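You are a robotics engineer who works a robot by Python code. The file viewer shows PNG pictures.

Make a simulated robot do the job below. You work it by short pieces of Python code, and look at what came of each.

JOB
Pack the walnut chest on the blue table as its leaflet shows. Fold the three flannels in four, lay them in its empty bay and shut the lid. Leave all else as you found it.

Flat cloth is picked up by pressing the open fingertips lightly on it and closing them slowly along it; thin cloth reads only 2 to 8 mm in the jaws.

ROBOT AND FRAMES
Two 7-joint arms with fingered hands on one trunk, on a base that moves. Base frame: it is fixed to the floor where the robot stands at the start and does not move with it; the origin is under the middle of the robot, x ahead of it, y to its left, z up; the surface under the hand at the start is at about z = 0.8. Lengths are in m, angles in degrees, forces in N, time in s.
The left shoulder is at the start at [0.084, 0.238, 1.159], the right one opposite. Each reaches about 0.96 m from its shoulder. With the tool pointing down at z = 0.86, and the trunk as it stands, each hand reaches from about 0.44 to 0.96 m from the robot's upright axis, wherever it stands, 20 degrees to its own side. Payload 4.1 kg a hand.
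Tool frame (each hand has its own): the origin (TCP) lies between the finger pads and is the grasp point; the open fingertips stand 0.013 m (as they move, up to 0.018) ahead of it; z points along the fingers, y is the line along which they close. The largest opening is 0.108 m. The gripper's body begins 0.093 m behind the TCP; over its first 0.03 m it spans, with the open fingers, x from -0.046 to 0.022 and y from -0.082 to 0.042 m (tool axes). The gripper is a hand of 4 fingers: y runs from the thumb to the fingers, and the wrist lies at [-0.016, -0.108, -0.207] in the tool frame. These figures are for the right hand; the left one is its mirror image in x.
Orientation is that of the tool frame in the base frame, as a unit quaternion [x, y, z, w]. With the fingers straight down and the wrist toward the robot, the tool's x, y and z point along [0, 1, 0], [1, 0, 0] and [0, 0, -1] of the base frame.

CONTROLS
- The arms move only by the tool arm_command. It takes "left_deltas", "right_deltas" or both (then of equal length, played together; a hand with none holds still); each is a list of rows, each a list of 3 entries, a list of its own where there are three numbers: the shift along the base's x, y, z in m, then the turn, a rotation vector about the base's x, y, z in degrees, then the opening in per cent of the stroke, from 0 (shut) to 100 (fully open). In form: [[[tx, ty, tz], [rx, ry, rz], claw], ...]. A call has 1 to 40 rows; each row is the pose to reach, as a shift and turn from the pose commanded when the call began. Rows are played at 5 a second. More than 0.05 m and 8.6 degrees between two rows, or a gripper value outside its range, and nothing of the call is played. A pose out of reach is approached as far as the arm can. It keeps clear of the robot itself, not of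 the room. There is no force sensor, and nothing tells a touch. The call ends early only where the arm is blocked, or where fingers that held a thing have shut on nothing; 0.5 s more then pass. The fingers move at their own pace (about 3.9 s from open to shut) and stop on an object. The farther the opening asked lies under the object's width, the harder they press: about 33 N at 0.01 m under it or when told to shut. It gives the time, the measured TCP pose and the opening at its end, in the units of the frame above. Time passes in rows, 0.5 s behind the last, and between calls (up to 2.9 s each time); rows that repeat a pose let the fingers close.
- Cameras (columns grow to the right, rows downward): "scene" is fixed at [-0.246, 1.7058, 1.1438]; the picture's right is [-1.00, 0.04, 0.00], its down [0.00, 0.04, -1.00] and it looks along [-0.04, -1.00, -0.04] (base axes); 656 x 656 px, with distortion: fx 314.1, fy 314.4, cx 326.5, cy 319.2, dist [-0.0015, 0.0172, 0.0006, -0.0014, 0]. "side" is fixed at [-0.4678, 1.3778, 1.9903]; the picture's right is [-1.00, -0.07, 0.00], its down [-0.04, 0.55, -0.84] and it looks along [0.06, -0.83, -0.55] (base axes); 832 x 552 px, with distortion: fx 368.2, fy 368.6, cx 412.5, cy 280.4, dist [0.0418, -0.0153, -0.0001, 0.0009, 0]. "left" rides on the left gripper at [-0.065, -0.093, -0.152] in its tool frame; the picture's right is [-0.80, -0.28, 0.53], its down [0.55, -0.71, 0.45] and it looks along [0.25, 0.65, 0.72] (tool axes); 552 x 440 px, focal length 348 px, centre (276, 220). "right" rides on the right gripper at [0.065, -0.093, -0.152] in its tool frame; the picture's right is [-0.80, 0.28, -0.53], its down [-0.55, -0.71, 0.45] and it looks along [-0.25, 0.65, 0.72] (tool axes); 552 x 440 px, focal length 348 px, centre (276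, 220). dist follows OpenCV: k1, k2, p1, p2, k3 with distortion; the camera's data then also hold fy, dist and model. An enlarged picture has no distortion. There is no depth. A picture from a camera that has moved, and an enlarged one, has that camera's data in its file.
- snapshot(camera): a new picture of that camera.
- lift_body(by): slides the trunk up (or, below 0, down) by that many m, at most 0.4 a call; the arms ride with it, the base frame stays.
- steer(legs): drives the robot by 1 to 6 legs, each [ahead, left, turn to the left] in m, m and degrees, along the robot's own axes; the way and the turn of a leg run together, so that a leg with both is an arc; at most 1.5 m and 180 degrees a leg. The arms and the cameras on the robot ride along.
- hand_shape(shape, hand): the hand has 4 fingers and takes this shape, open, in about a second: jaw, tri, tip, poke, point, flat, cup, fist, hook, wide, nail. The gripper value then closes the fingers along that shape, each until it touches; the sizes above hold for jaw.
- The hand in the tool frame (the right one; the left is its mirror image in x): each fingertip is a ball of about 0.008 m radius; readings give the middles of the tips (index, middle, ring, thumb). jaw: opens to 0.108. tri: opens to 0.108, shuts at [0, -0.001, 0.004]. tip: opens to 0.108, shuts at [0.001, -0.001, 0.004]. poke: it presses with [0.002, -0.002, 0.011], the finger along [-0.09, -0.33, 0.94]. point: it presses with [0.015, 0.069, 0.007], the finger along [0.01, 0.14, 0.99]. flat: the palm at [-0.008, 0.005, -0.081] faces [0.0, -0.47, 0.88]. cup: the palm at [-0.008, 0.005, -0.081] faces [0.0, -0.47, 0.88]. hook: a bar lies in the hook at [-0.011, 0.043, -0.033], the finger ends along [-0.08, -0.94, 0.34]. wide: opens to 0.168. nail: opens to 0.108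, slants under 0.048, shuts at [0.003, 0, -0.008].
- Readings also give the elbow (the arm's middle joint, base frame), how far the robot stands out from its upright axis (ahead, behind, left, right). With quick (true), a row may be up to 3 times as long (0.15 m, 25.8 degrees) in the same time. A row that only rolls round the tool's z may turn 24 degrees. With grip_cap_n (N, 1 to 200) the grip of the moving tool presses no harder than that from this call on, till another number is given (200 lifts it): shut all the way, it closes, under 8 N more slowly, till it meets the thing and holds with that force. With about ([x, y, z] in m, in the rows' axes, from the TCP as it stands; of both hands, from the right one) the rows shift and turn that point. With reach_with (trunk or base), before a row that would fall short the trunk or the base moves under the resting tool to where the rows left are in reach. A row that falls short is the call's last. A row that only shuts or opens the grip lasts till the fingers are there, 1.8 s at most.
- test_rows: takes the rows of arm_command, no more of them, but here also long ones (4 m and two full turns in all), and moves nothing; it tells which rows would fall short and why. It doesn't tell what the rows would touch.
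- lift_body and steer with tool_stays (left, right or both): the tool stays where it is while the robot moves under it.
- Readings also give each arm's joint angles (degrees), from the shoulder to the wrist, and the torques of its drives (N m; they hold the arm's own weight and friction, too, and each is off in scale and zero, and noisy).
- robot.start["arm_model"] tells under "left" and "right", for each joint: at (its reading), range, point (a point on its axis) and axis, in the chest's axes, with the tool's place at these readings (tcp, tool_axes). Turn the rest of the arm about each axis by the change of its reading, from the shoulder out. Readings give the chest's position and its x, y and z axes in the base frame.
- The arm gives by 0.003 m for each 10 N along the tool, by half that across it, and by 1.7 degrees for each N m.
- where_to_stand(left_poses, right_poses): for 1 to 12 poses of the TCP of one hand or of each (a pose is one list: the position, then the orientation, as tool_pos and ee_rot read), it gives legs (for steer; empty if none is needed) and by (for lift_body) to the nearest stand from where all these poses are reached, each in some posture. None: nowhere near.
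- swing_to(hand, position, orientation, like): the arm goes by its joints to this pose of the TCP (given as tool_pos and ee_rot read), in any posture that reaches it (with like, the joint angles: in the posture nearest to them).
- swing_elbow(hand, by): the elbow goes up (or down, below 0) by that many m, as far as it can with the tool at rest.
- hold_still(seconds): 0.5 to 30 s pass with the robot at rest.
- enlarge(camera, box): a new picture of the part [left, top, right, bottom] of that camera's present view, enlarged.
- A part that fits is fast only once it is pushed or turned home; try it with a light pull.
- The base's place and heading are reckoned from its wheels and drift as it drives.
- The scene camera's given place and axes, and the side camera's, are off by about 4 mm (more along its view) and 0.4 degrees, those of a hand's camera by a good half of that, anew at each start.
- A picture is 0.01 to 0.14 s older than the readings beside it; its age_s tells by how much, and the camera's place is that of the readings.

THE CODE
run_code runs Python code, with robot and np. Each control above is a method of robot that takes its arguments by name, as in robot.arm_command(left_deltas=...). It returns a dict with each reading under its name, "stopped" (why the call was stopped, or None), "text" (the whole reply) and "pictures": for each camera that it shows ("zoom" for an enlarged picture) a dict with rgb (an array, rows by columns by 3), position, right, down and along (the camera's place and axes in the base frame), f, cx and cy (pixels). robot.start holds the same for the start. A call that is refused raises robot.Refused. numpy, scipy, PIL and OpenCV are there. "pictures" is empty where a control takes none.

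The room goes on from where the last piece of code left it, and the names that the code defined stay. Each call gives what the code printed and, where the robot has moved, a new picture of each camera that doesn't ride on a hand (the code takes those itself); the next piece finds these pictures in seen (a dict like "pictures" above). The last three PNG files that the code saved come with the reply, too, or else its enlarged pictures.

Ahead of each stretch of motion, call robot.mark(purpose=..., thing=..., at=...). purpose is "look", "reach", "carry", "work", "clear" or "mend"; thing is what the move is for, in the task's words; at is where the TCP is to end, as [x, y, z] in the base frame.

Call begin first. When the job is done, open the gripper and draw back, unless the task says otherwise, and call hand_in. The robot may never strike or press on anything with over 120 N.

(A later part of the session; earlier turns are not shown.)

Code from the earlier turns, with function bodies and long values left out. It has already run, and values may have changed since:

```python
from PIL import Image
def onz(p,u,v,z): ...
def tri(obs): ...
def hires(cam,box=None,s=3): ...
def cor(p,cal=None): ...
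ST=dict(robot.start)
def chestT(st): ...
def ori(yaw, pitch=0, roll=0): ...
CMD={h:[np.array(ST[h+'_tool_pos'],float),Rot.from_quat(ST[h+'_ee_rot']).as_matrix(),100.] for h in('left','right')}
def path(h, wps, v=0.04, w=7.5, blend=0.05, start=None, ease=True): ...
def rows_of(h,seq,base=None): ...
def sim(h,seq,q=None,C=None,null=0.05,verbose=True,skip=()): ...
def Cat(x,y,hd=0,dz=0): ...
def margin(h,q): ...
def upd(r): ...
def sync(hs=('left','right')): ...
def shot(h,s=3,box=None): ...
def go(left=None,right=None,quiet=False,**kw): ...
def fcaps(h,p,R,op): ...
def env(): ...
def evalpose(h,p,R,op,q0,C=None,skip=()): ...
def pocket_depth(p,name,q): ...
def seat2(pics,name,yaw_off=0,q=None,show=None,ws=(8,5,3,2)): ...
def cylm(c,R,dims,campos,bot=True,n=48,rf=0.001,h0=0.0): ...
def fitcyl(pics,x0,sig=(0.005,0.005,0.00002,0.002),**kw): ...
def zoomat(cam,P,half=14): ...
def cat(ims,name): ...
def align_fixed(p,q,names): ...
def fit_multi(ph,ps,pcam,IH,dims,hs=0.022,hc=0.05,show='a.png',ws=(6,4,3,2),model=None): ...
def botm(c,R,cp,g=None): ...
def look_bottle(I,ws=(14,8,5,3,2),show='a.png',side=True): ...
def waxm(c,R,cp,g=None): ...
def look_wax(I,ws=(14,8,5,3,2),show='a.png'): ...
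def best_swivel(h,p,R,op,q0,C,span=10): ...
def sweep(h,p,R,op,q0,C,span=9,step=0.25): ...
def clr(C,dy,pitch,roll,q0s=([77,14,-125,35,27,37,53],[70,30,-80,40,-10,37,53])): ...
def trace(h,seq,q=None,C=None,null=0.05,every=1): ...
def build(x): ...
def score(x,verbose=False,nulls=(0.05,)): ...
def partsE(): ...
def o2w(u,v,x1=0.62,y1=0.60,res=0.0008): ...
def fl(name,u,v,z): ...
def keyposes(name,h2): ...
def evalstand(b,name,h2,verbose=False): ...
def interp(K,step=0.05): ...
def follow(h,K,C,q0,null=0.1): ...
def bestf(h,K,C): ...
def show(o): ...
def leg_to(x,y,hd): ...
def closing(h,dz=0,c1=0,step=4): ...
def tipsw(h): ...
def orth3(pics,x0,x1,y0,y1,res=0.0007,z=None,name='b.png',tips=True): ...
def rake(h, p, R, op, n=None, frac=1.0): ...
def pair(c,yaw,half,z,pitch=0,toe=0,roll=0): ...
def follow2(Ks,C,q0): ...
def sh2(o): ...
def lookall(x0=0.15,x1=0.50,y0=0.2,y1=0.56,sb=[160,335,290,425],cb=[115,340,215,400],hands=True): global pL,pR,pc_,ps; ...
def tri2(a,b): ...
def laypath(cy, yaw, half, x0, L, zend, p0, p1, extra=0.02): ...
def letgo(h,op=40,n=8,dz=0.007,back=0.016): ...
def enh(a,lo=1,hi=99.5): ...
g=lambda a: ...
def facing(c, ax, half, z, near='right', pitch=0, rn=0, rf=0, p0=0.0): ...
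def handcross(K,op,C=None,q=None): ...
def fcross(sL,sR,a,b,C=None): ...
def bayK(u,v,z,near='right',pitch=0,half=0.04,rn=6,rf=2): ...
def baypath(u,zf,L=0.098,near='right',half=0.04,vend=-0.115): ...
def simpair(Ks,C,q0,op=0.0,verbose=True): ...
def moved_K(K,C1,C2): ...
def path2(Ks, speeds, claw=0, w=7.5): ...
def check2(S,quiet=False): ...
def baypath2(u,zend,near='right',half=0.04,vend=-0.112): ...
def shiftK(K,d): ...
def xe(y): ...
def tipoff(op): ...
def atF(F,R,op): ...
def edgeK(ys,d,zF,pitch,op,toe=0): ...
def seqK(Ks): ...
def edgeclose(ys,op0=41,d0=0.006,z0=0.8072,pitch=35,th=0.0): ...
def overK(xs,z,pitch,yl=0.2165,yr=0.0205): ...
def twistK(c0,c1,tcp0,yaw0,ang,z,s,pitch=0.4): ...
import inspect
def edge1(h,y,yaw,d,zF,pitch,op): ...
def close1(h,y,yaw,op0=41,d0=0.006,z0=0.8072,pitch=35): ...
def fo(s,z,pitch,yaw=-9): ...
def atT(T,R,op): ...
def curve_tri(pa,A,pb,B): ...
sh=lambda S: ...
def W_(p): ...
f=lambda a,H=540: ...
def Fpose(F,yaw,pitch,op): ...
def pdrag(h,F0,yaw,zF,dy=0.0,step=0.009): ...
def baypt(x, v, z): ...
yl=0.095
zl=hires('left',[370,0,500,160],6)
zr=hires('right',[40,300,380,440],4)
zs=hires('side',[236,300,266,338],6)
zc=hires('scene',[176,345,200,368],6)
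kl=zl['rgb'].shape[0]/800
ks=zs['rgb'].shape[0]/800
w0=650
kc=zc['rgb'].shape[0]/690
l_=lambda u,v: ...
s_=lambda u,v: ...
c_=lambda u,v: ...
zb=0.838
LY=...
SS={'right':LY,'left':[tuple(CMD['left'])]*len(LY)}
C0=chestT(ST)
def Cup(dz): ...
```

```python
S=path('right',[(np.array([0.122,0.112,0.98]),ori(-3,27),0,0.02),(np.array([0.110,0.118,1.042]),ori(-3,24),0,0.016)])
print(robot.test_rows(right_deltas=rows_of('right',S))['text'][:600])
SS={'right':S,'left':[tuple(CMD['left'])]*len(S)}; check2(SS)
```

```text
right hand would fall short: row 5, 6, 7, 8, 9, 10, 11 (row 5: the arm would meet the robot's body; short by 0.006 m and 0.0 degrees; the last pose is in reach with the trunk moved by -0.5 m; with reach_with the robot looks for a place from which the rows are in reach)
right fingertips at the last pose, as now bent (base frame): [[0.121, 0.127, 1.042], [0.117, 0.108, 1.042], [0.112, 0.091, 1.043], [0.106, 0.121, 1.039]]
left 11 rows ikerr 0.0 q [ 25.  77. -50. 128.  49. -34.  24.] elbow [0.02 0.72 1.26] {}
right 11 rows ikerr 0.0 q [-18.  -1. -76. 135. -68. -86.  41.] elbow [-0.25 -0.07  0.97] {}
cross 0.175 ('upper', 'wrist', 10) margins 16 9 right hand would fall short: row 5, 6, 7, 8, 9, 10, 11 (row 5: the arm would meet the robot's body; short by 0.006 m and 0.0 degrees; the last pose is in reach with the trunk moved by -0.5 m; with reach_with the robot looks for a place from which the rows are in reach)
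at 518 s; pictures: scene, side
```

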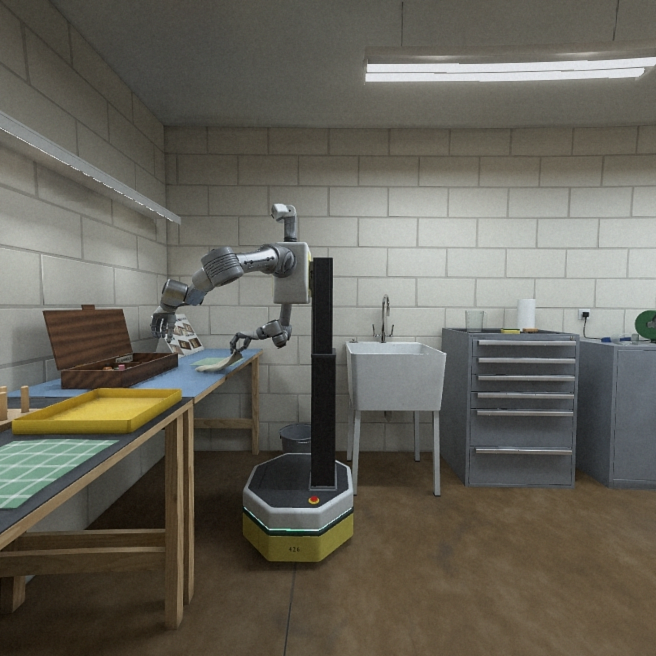

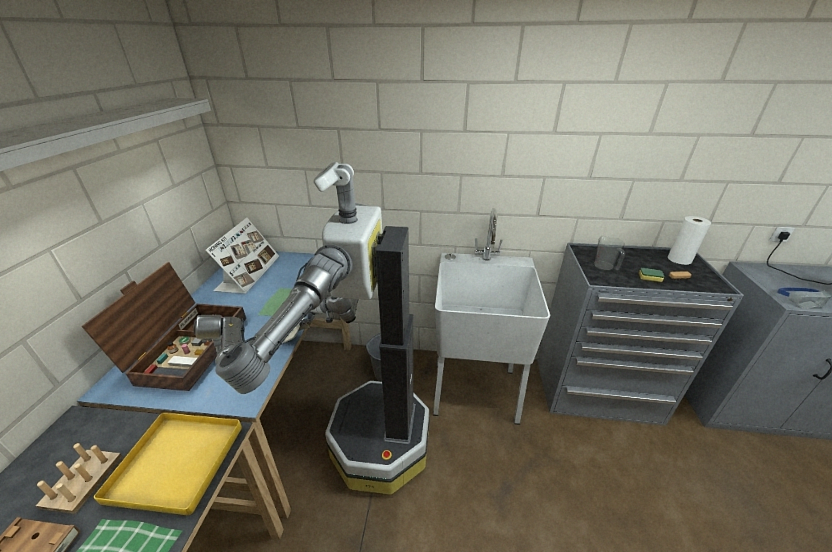

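```python
for pit,z in ((24,0.935),(30,0.935),(34,0.935),(30,0.945)):
    S=path('right',[(np.array([0.108,0.116,z]),ori(-3,pit),0,0.014)])
    print(pit,z,robot.test_rows(right_deltas=rows_of('right',S))['text'][:150].split('\n')[0])
print(robot.start.keys())
```

```text
24 0.935 every row is in reach
30 0.935 every row is in reach
34 0.935 every row is in reach
30 0.945 every row is in reach
dict_keys(['stopped', 'text', 'time', 'left_tool_pos', 'left_ee_rot', 'left_opening', 'left_shape', 'left_fingertips', 'left_joint angles', 'left_joint torques', 'left_elbow', 'right_tool_pos', 'right_ee_rot', 'right_opening', 'right_shape', 'right_fingertips', 'right_joint angles', 'right_joint torques', 'right_elbow', 'trunk travel left (down, up)', 'robot x, y, heading', 'stands out', 'chest position', 'chest axes', 'pictures', 'arm_model'])
at 518 s; pictures: scene, side
```

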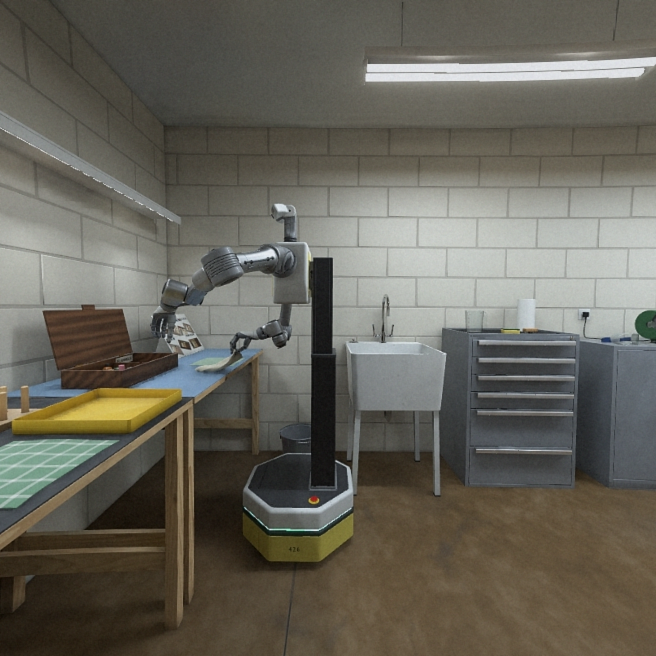

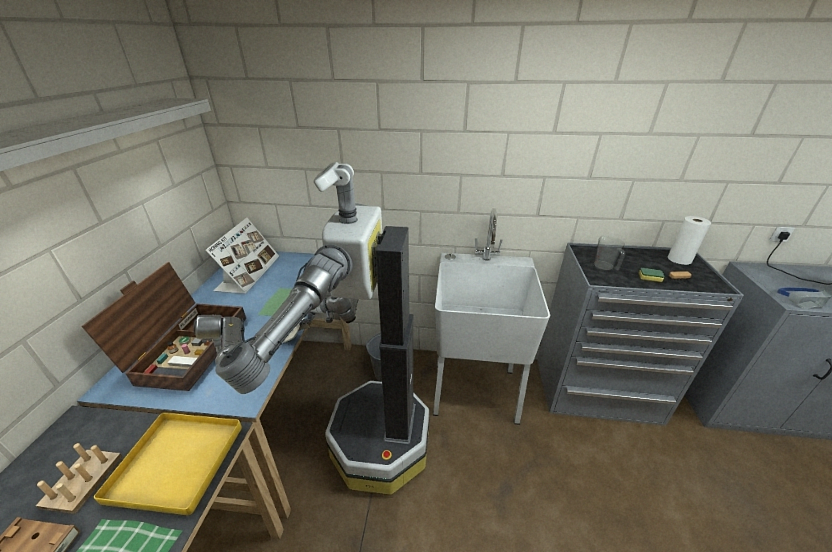

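```python
print(ST['trunk travel left (down, up)'])
robot.mark(purpose='mend',thing='cream flannel',at=[0.108,0.116,1.035])
r=robot.lift_body(by=0.095); upd(r); sync(); print(r['stopped'],CMD['right'][0],CMD['right'][2],CMD['left'][2])
CMD['right'][2]=0
S=path('right',[(np.array([0.108,0.116,1.037]),ori(-3,27),0,0.014)])
t_=robot.test_rows(right_deltas=rows_of('right',S))['text']; print(t_[:150])
if t_.startswith('every'):
    go(right=S)
    zc=hires('scene',[210,310,270,385],6); pR=shot('right',2)
    Image.fromarray(np.concatenate([f(enh(zc['rgb']),800),f(pR['rgb'],800)],1)).save('a.png')
```

```text
[-0.841, 0.099]
None [0.1348 0.1066 0.9892] 0.0 70.0
every row is in reach
right fingertips at the last pose, as now bent (base frame): [[0.119, 0.124, 1.039], [0.115, 0.105, 1.038], [0.11, 0.089, 1.039]
right t 522.0 pos [0.1073 0.1164 1.0379] err mm [-0.7  0.4  0.9] deg [ 0.13 -0.09  0.03] open 0.0036 q [  2.  17. -89. 124. -62. -97.  76.] elb [-0.131, -0.199, 1.055] trunk 1.429
at 523 s; pictures: scene, side, a.png
```

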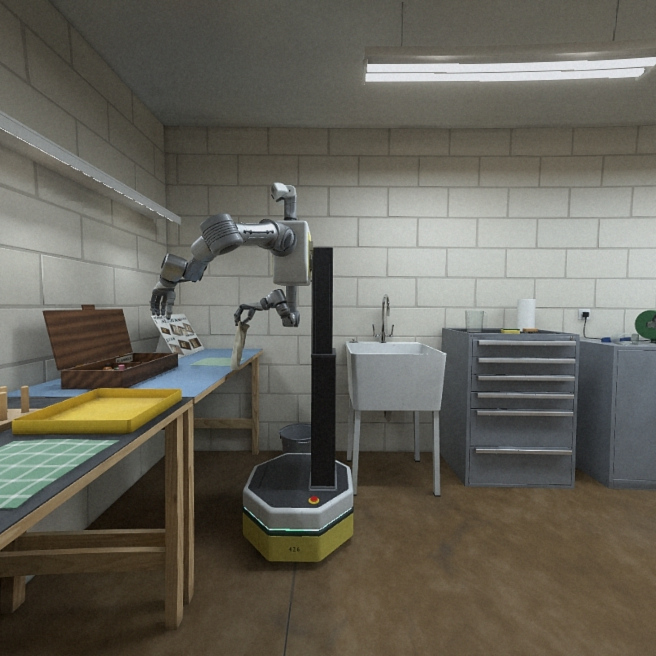

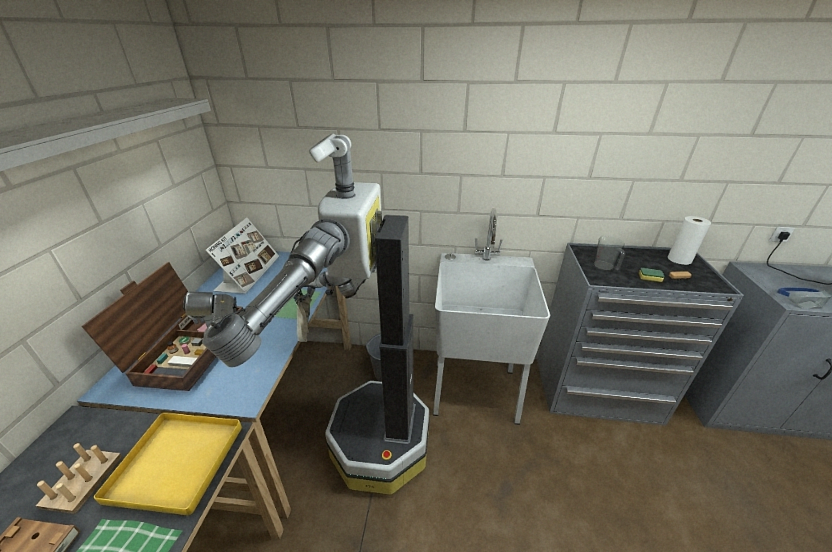

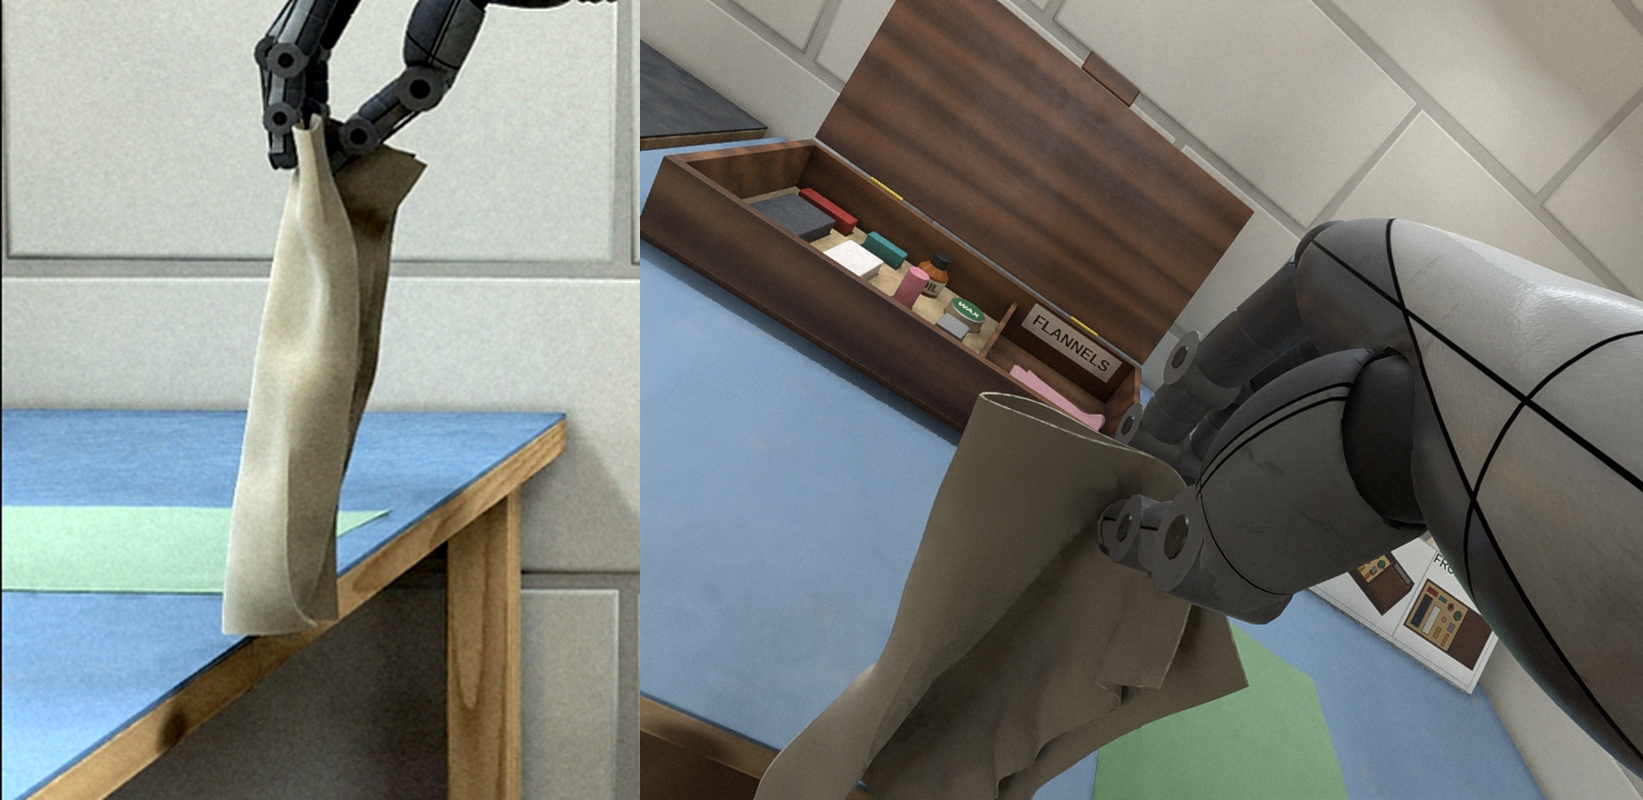

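```python
S=path('right',[(np.array([0.101,0.116,1.012]),ori(-3,17),0,0.012),(np.array([0.100,0.116,0.94]),ori(-3,13),0,0.024),(np.array([0.108,0.116,0.865]),ori(-3,8),0,0.024),(np.array([0.16,0.113,0.84]),ori(-3,-4),0,0.018),(np.array([0.24,0.109,0.836]),ori(-3,-18),0,0.018),(np.array([0.31,0.106,0.834]),ori(-3,-26),0,0.018)])
SS={'right':S,'left':[tuple(CMD['left'])]*len(S)}
if check2(SS):
    robot.mark(purpose='mend',thing='cream flannel',at=[0.35,0.104,0.828])
    go(right=S)
    lookall(0.10,0.42,-0.04,0.24,sb=[235,295,325,365],cb=[180,345,250,390])
```

```text
left 22 rows ikerr 0.0 q [ 26.  78. -51. 128.  49. -33.  25.] elbow [0.02 0.72 1.35] {}
right 22 rows ikerr 0.0 q [ 24.   4. -49.  79.  12. -84.  53.] elbow [ 0.03 -0.11  1.09] {'table': (0.019, 'fm', 21)}
cross 0.178 ('fi', 'cam', 21) margins 16 20 every row is in reach
right t 529.3 pos [0.3092 0.1063 0.8351] err mm [-0.8  0.3  1.1] deg [-0.07 -0.17 -0.15] open 0.0034 q [ 28.  10. -57.  82.  18. -82.  62.] elb [0.055, -0.147, 1.098] trunk 1.429
at 530 s; pictures: scene, side, b.png, a.png, c.png
```

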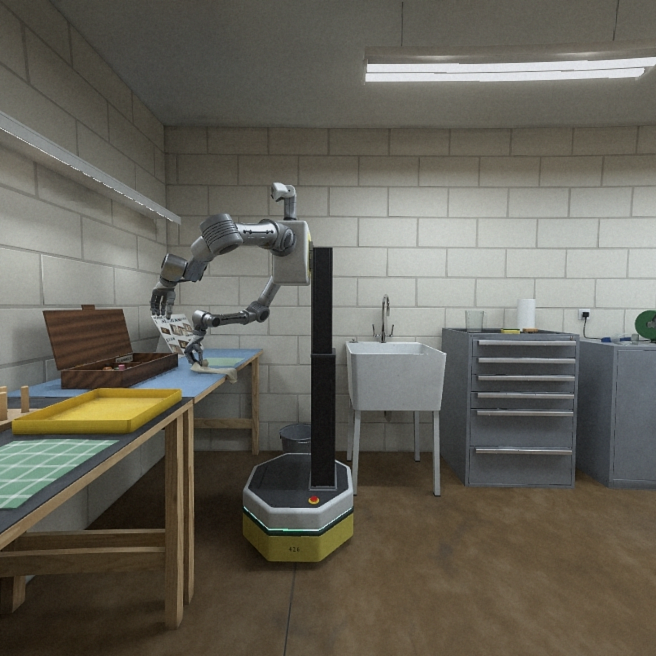

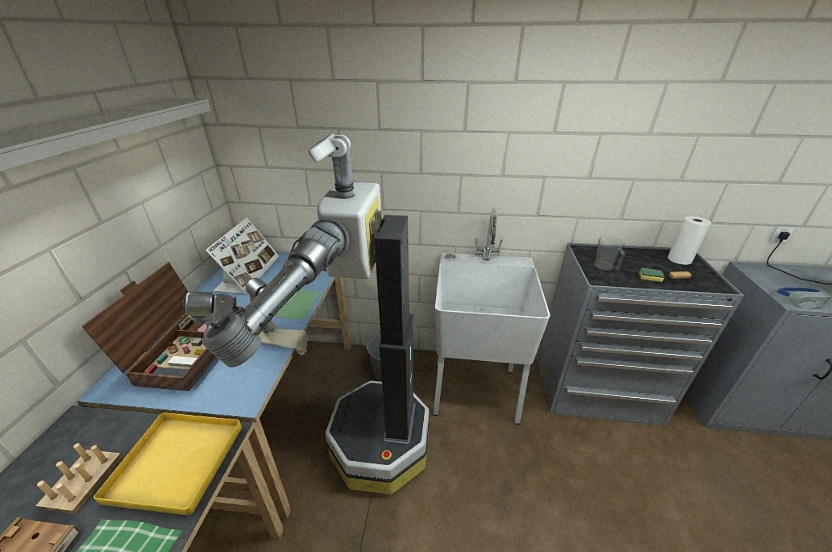

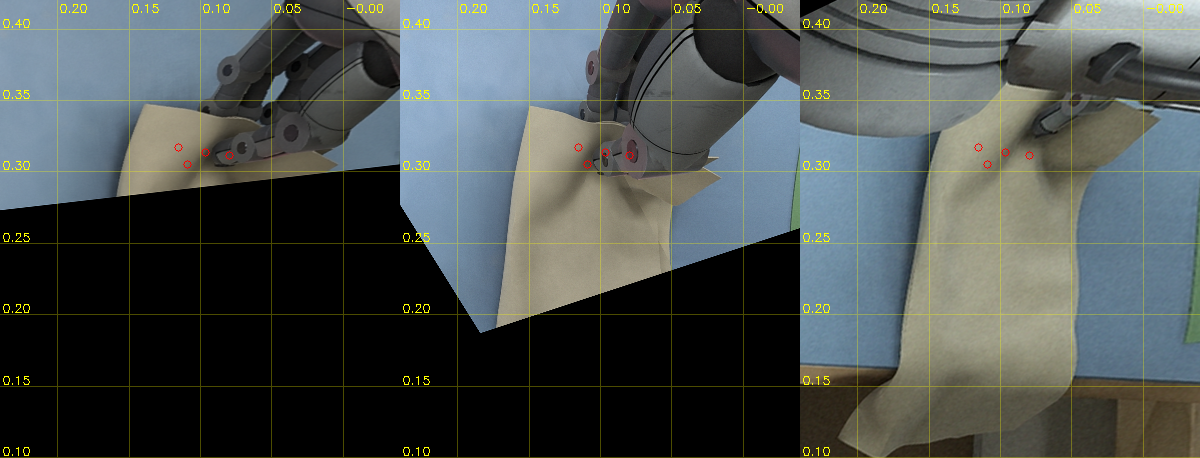

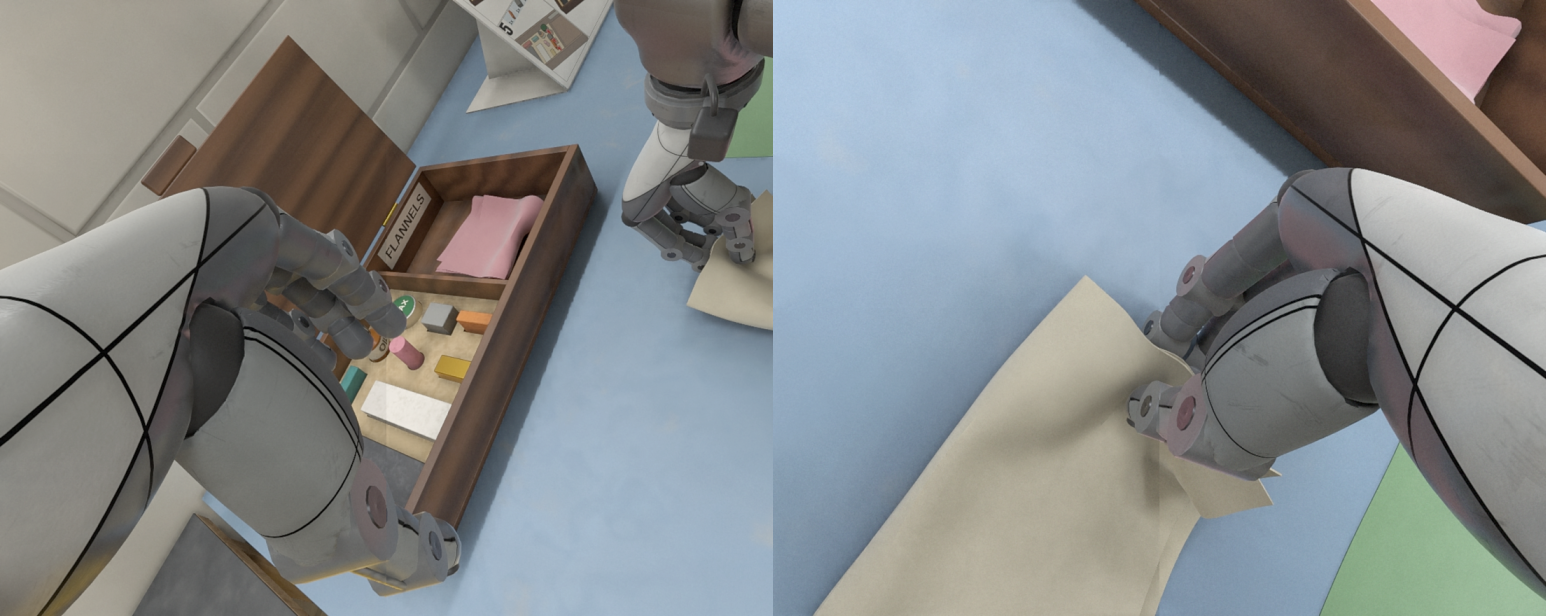

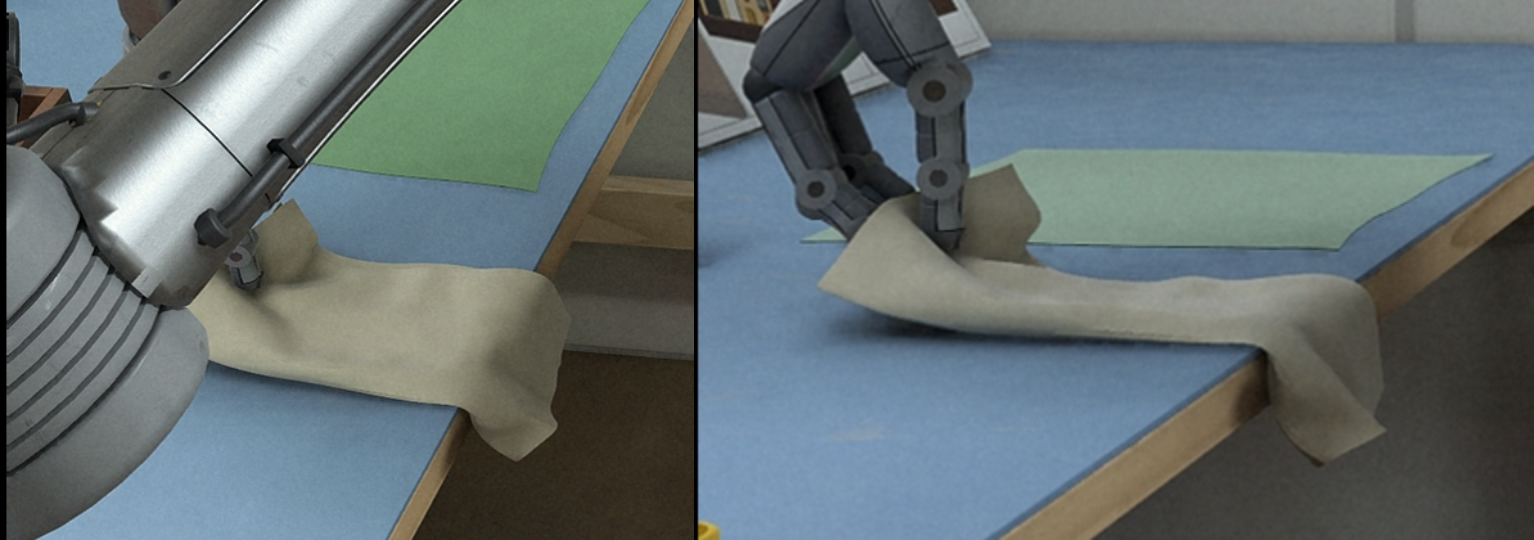

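```python
def relfw(h,start,yaw,push=0.022,opn=42,n=9,pit0=-30,pit1=-11):
    p,R,_=start; T0=p+R@tipoff(0)[1]; a=np.array([np.cos(np.radians(yaw)),np.sin(np.radians(yaw))]); S=[]
    for k in range(1,n+1):
        s=k/n; op=opn*s; R=ori(yaw,pit0+(pit1-pit0)*s); T=T0+np.r_[a*push*max(0,(s-0.2)/0.8),-0.003*s]
        S.append((atT(T,R,op),R,min(float(opn),op+3)))
    return S
S=path('right',[(np.array([0.349,0.104,0.826]),ori(-3,-30),0,0.012)])
O=relfw('right',S[-1],-3,push=0.018,opn=40)
U=path('right',[(O[-1][0]+[-0.002,0,0.035],ori(-3,-8),46,0.018),(np.array([0.31,0.108,0.89]),ori(-3,4),48,0.03)],start=list(O[-1]))
SS={'right':sh(S+O+U),'left':[tuple(CMD['left'])]*len(S+O+U)}
if check2(SS):
    go(right=S+O+U)
    lookall(0.10,0.42,-0.04,0.24,sb=[235,295,325,365],cb=[180,345,250,390])
```

```text
left 22 rows ikerr 0.0 q [ 26.  78. -51. 128.  48. -33.  25.] elbow [0.02 0.72 1.35] {}
right 22 rows ikerr 0.0 q [ 24.  17. -70.  96. -13. -78.  80.] elbow [ 0.03 -0.2   1.09] {'front': (0.016, 'fm', 14), 'table': (0.002, 'fi', 11)}
cross 0.169 ('fi', 'cam', 5) margins 16 31 every row is in reach
right t 534.9 pos [0.3098 0.108  0.8907] err mm [-0.2  0.   0.7] deg [ 0.36 -0.15 -0.39] open 0.0507 q [ 19.  14. -65.  97. -17. -77.  75.] elb [-0.005, -0.182, 1.076] trunk 1.43
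at 535 s; pictures: scene, side, b.png, a.png, c.png
```

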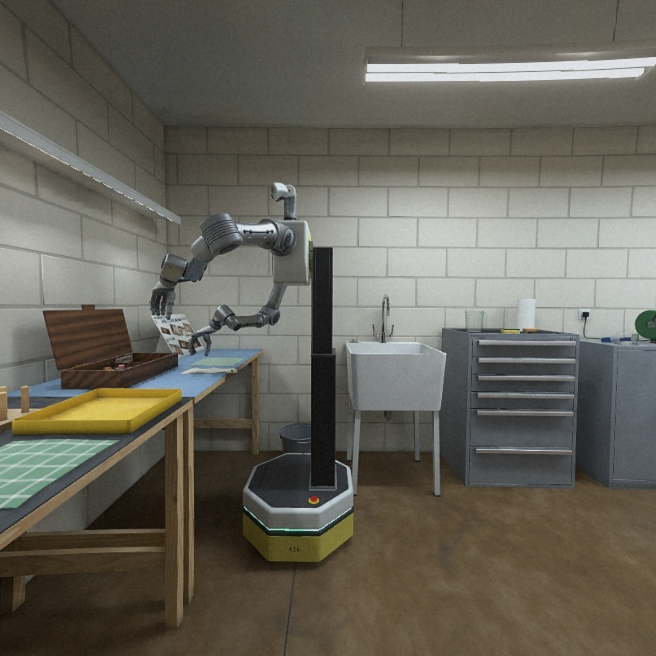

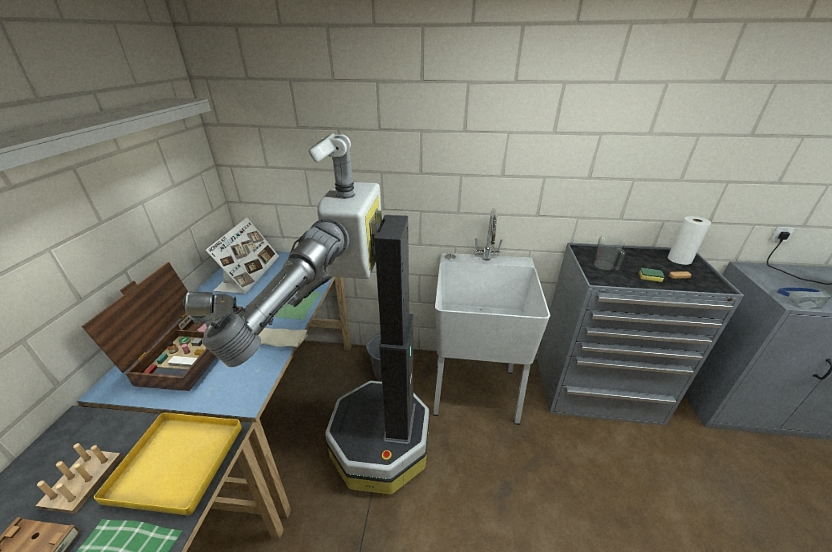

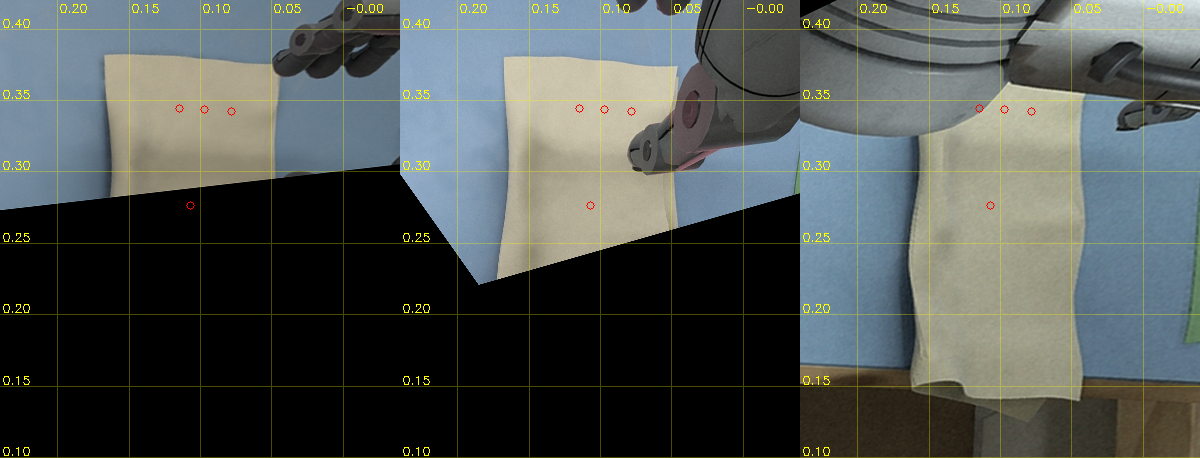

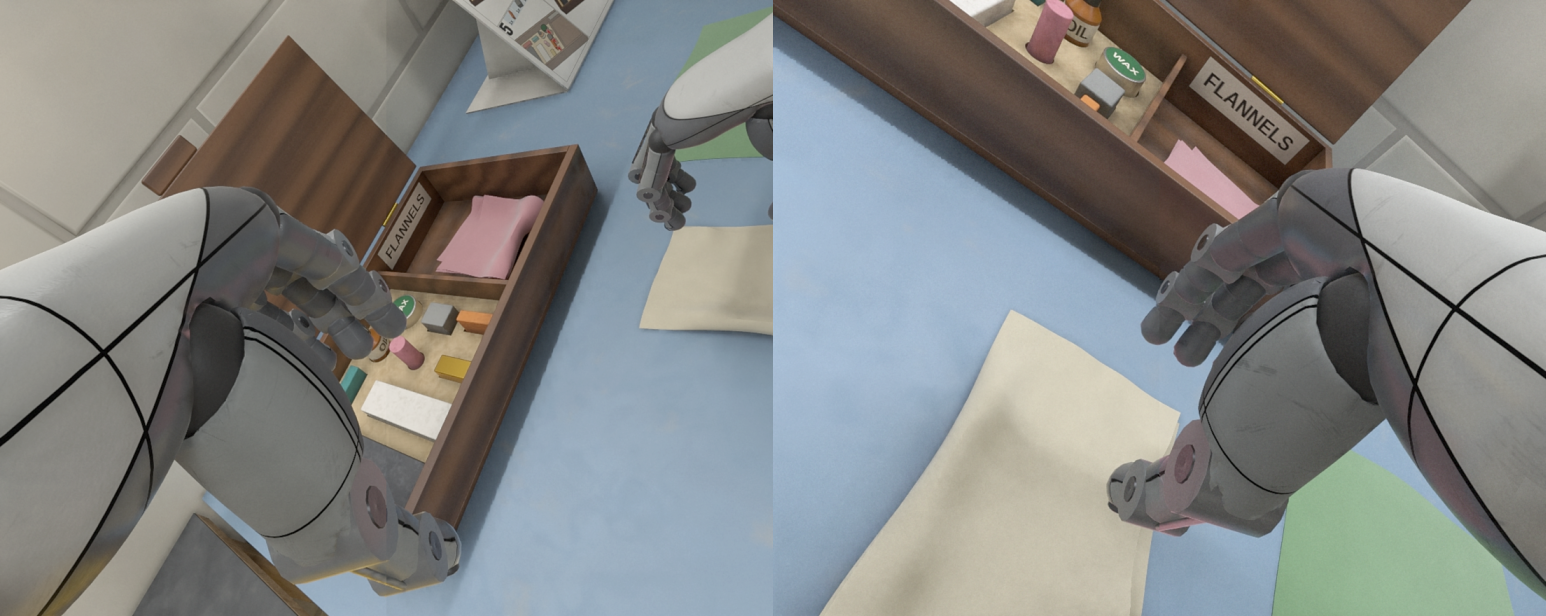

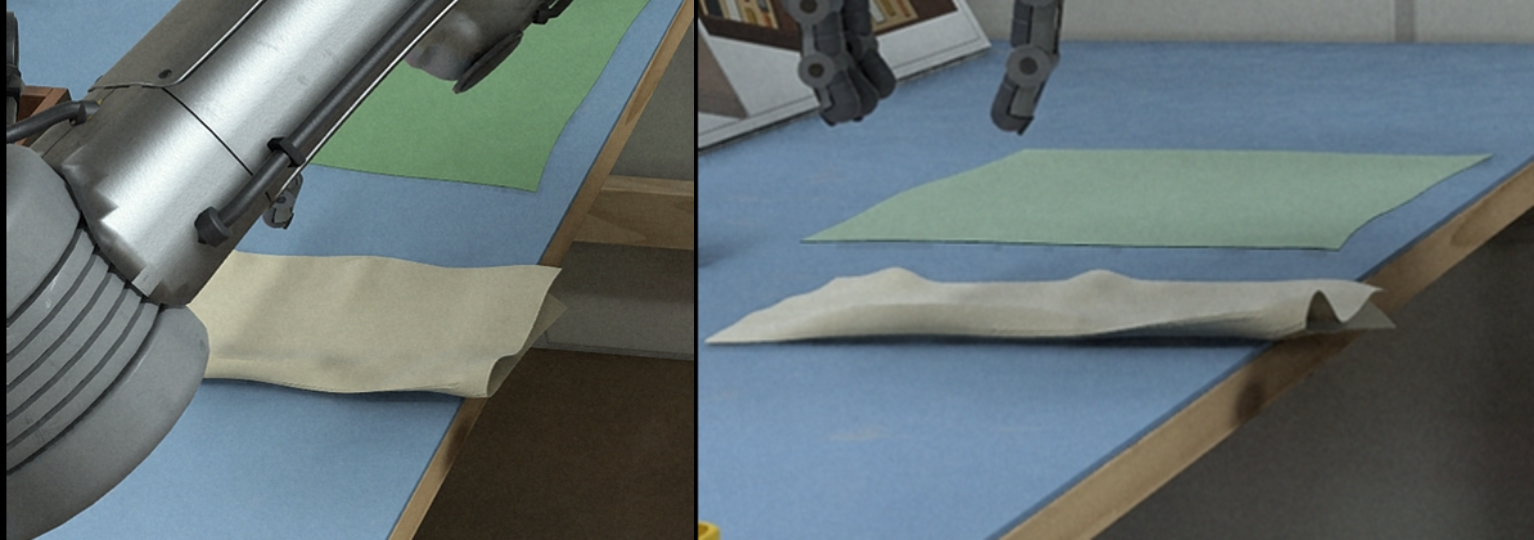

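```python
print('low',tri2((568,307),(1396,327))); print('top',tri2((560,268),(1381,289))); print('wave',tri2((504,355),(1318,290))); print('crease',tri2((487,397),(1308,328)))
zc=hires('scene',[212,360,244,382],6); zs=hires('side',[280,322,316,352],6)
Image.fromarray(np.concatenate([f(enh(zs['rgb']),660),f(enh(zc['rgb']),660)],1)).save('a.png')
```

```text
low (array([0.13241362, 0.06304859, 0.78500631]), [0.0, 0.0])
top (array([0.14360577, 0.03984208, 0.79668912]), [0.0007, 0.0007])
wave (array([0.14376096, 0.14287692, 0.81740192]), [0.0019, 0.0019])
crease (array([0.14377977, 0.16999828, 0.80823319]), [0.0009, 0.0009])
at 535 s; pictures: a.png
```

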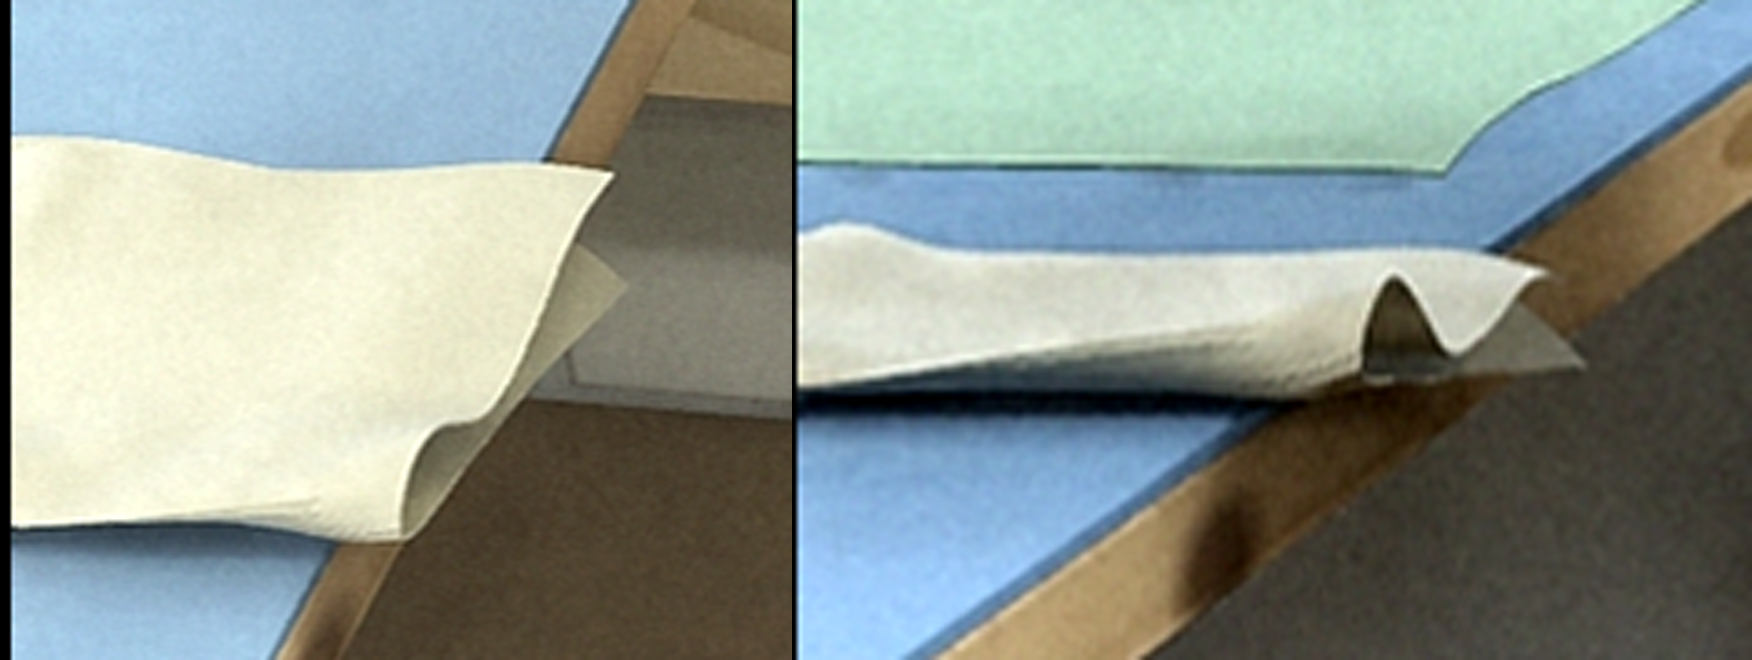

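```python
y=0.106; yw=-3
K1=edge1('right',y,yw,0.013,0.852,35,45)
A=path('right',[(np.array([0.21,0.108,0.872]),ori(yw,20),46,0.035),(K1[0]+[0.006,0,0.008],ori(yw,33),45,0.03),(K1[0],K1[1],45,0.02)])
S=A[:-1]+[edge1('right',y,yw,0.013,0.844,35,44),edge1('right',y,yw,0.013,0.828,35,43),edge1('right',y,yw,0.013,0.815,35,42),edge1('right',y,yw,0.013,0.809,35,41),edge1('right',y,yw,0.0125,0.808,35,41),edge1('right',y,yw,0.009,0.808,35,41),edge1('right',y,yw,0.006,0.808,35,41)]
S+=close1('right',y,yw,z0=0.808)
for p,R,c in S[:14]: print(p.round(3),round(c),'F',(p+R@tipoff(c)[0]).round(3),'T',(p+R@tipoff(c)[1]).round(3))
SS={'right':S,'left':[tuple(CMD['left'])]*len(S)}
if check2(SS):
    robot.mark(purpose='reach',thing='cream flannel',at=[round(float(v),3) for v in S[-1][0]])
    go(right=S,grip_cap_n=14)
    lookall(0.10,0.42,-0.04,0.24,sb=[235,295,325,365],cb=[180,345,250,390])
```

```text
[0.301 0.108 0.888] 48 F [0.335 0.106 0.887] T [0.268 0.11  0.882]
[0.277 0.108 0.884] 47 F [0.311 0.106 0.885] T [0.245 0.11  0.876]
[0.244 0.108 0.878] 47 F [0.277 0.106 0.882] T [0.213 0.11  0.867]
[0.212 0.108 0.871] 46 F [0.245 0.106 0.878] T [0.182 0.11  0.857]
[0.183 0.108 0.861] 46 F [0.215 0.107 0.871] T [0.155 0.11  0.844]
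[0.158 0.109 0.85 ] 45 F [0.188 0.107 0.862] T [0.132 0.11  0.831]
[0.142 0.109 0.841] 45 F [0.172 0.107 0.855] T [0.117 0.11  0.82 ]
[0.138 0.109 0.829] 44 F [0.167 0.107 0.844] T [0.114 0.11  0.809]
[0.139 0.109 0.814] 43 F [0.167 0.107 0.828] T [0.115 0.11  0.793]
[0.139 0.109 0.801] 42 F [0.167 0.107 0.815] T [0.116 0.11  0.781]
[0.14  0.109 0.795] 41 F [0.167 0.107 0.809] T [0.117 0.11  0.775]
[0.139 0.109 0.794] 41 F [0.166 0.107 0.808] T [0.116 0.11  0.774]
[0.136 0.109 0.794] 41 F [0.163 0.108 0.808] T [0.113 0.11  0.774]
[0.133 0.109 0.794] 41 F [0.16  0.108 0.808] T [0.11  0.11  0.774]
left 26 rows ikerr 0.0 q [ 26.  78. -51. 128.  48. -33.  25.] elbow [0.02 0.72 1.36] {}
right 26 rows ikerr 0.0 q [ -6.  15. -73.  76. -84. -66. 115.] elbow [-0.18 -0.18  1.05] {'table': (0.0, 'fi', 11)}
cross 0.228 ('fi', 'cam', 0) margins 16 37 every row is in reach
right t 540.6 pos [0.1416 0.108  0.8133] err mm [-1.3 -0.6  0.4] deg [ 0.1   0.18 -0.28] open 0.0097 q [  1.  17. -84.  77. -74. -76. 117.] elb [-0.136, -0.195, 1.054] trunk 1.43
at 541 s; pictures: scene, side, b.png, a.png, c.png
```

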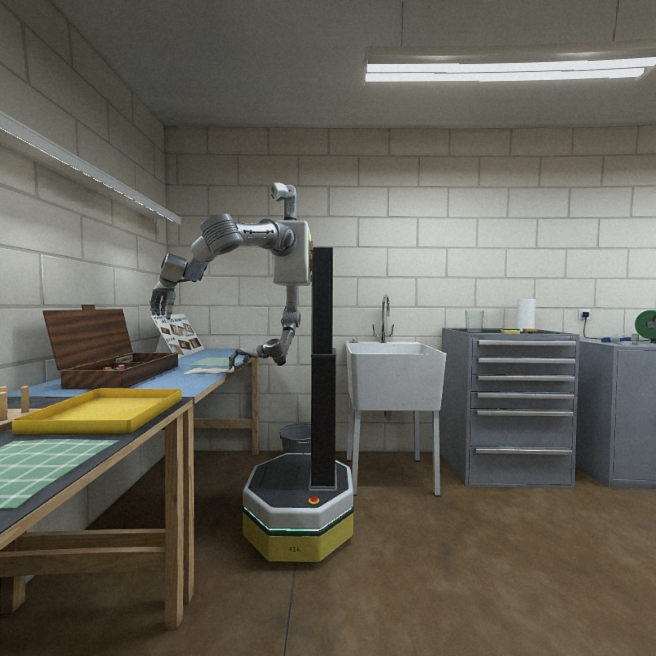

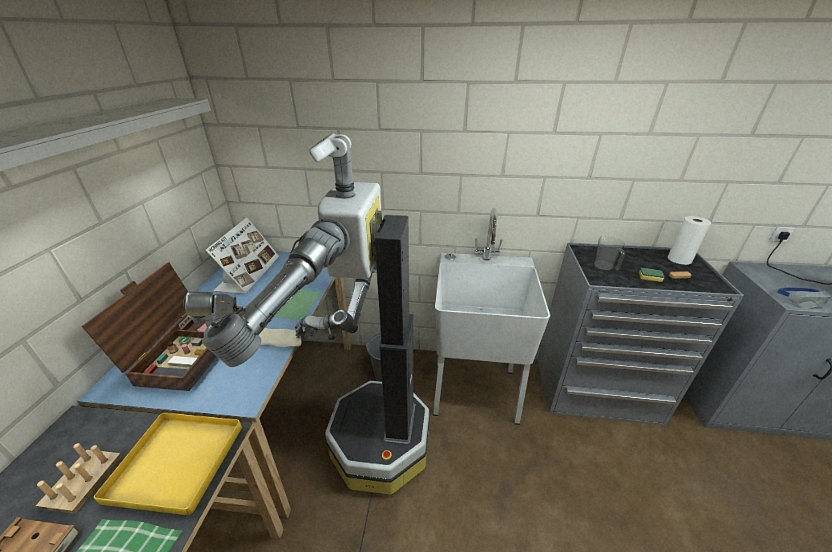

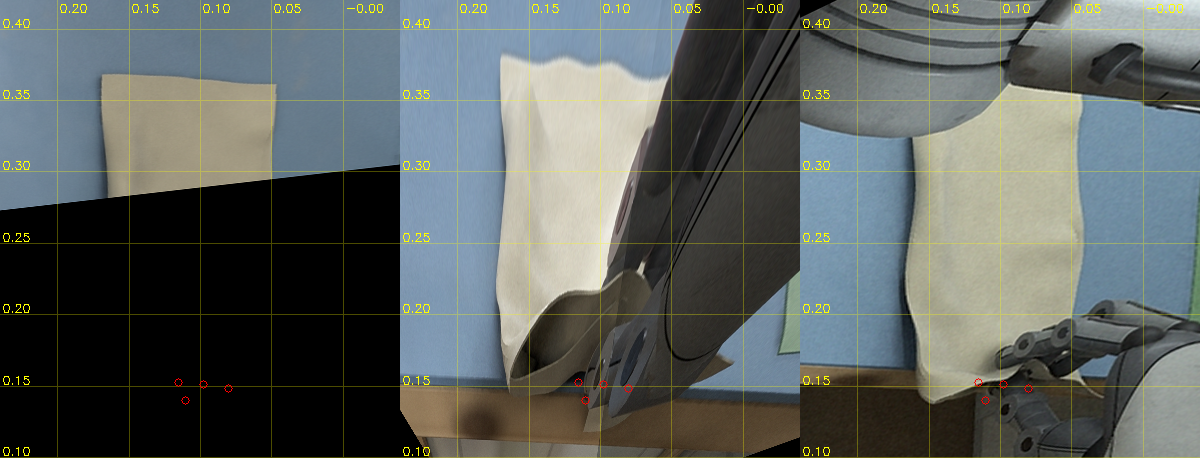

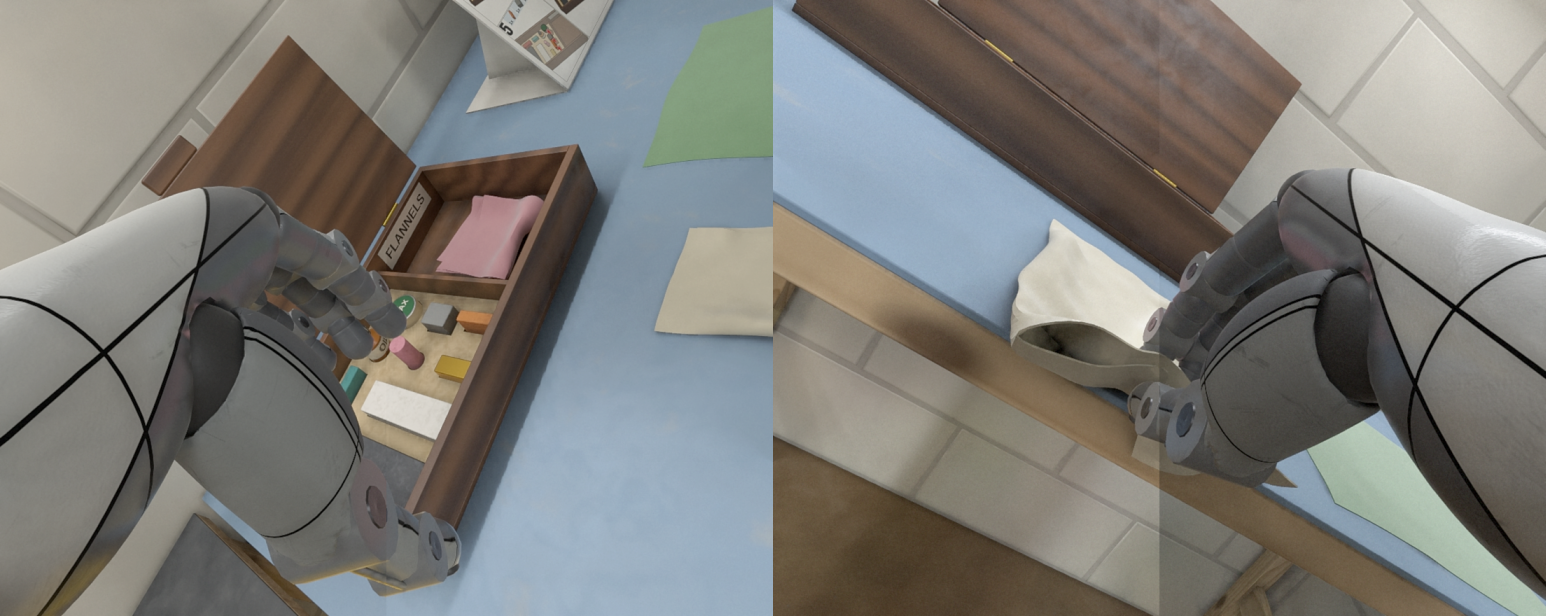

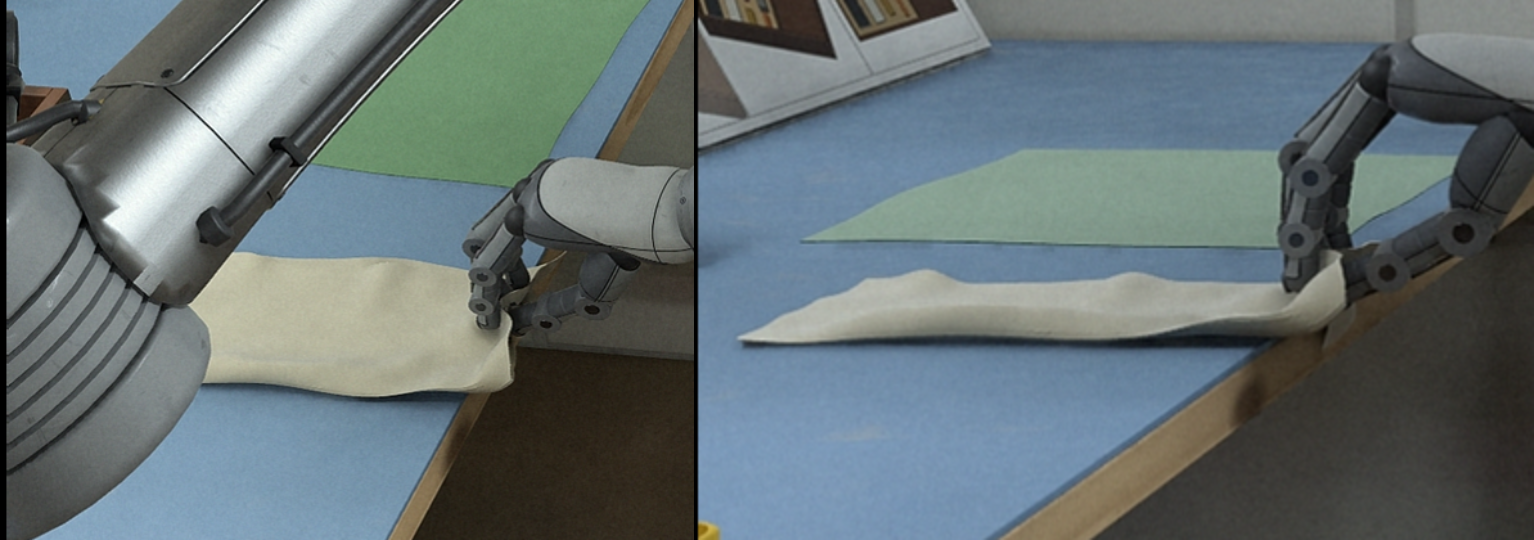

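```python
zc=hires('scene',[216,358,246,382],6); zr=hires('right',[160,205,390,375],5); zs=hires('side',[286,318,320,350],6)
Image.fromarray(np.concatenate([f(enh(zs['rgb']),660),f(enh(zc['rgb']),660)],1)).save('a.png'); Image.fromarray(enh(zr['rgb'])).save('b.png'); print(tipsw('right'))
```

```text
[[0.15231186 0.11499135 0.8174264 ]
 [0.15111172 0.09743373 0.81592319]
 [0.14832189 0.08026072 0.81866085]
 [0.13971617 0.11031498 0.8112945 ]]
at 541 s; pictures: a.png, b.png
```

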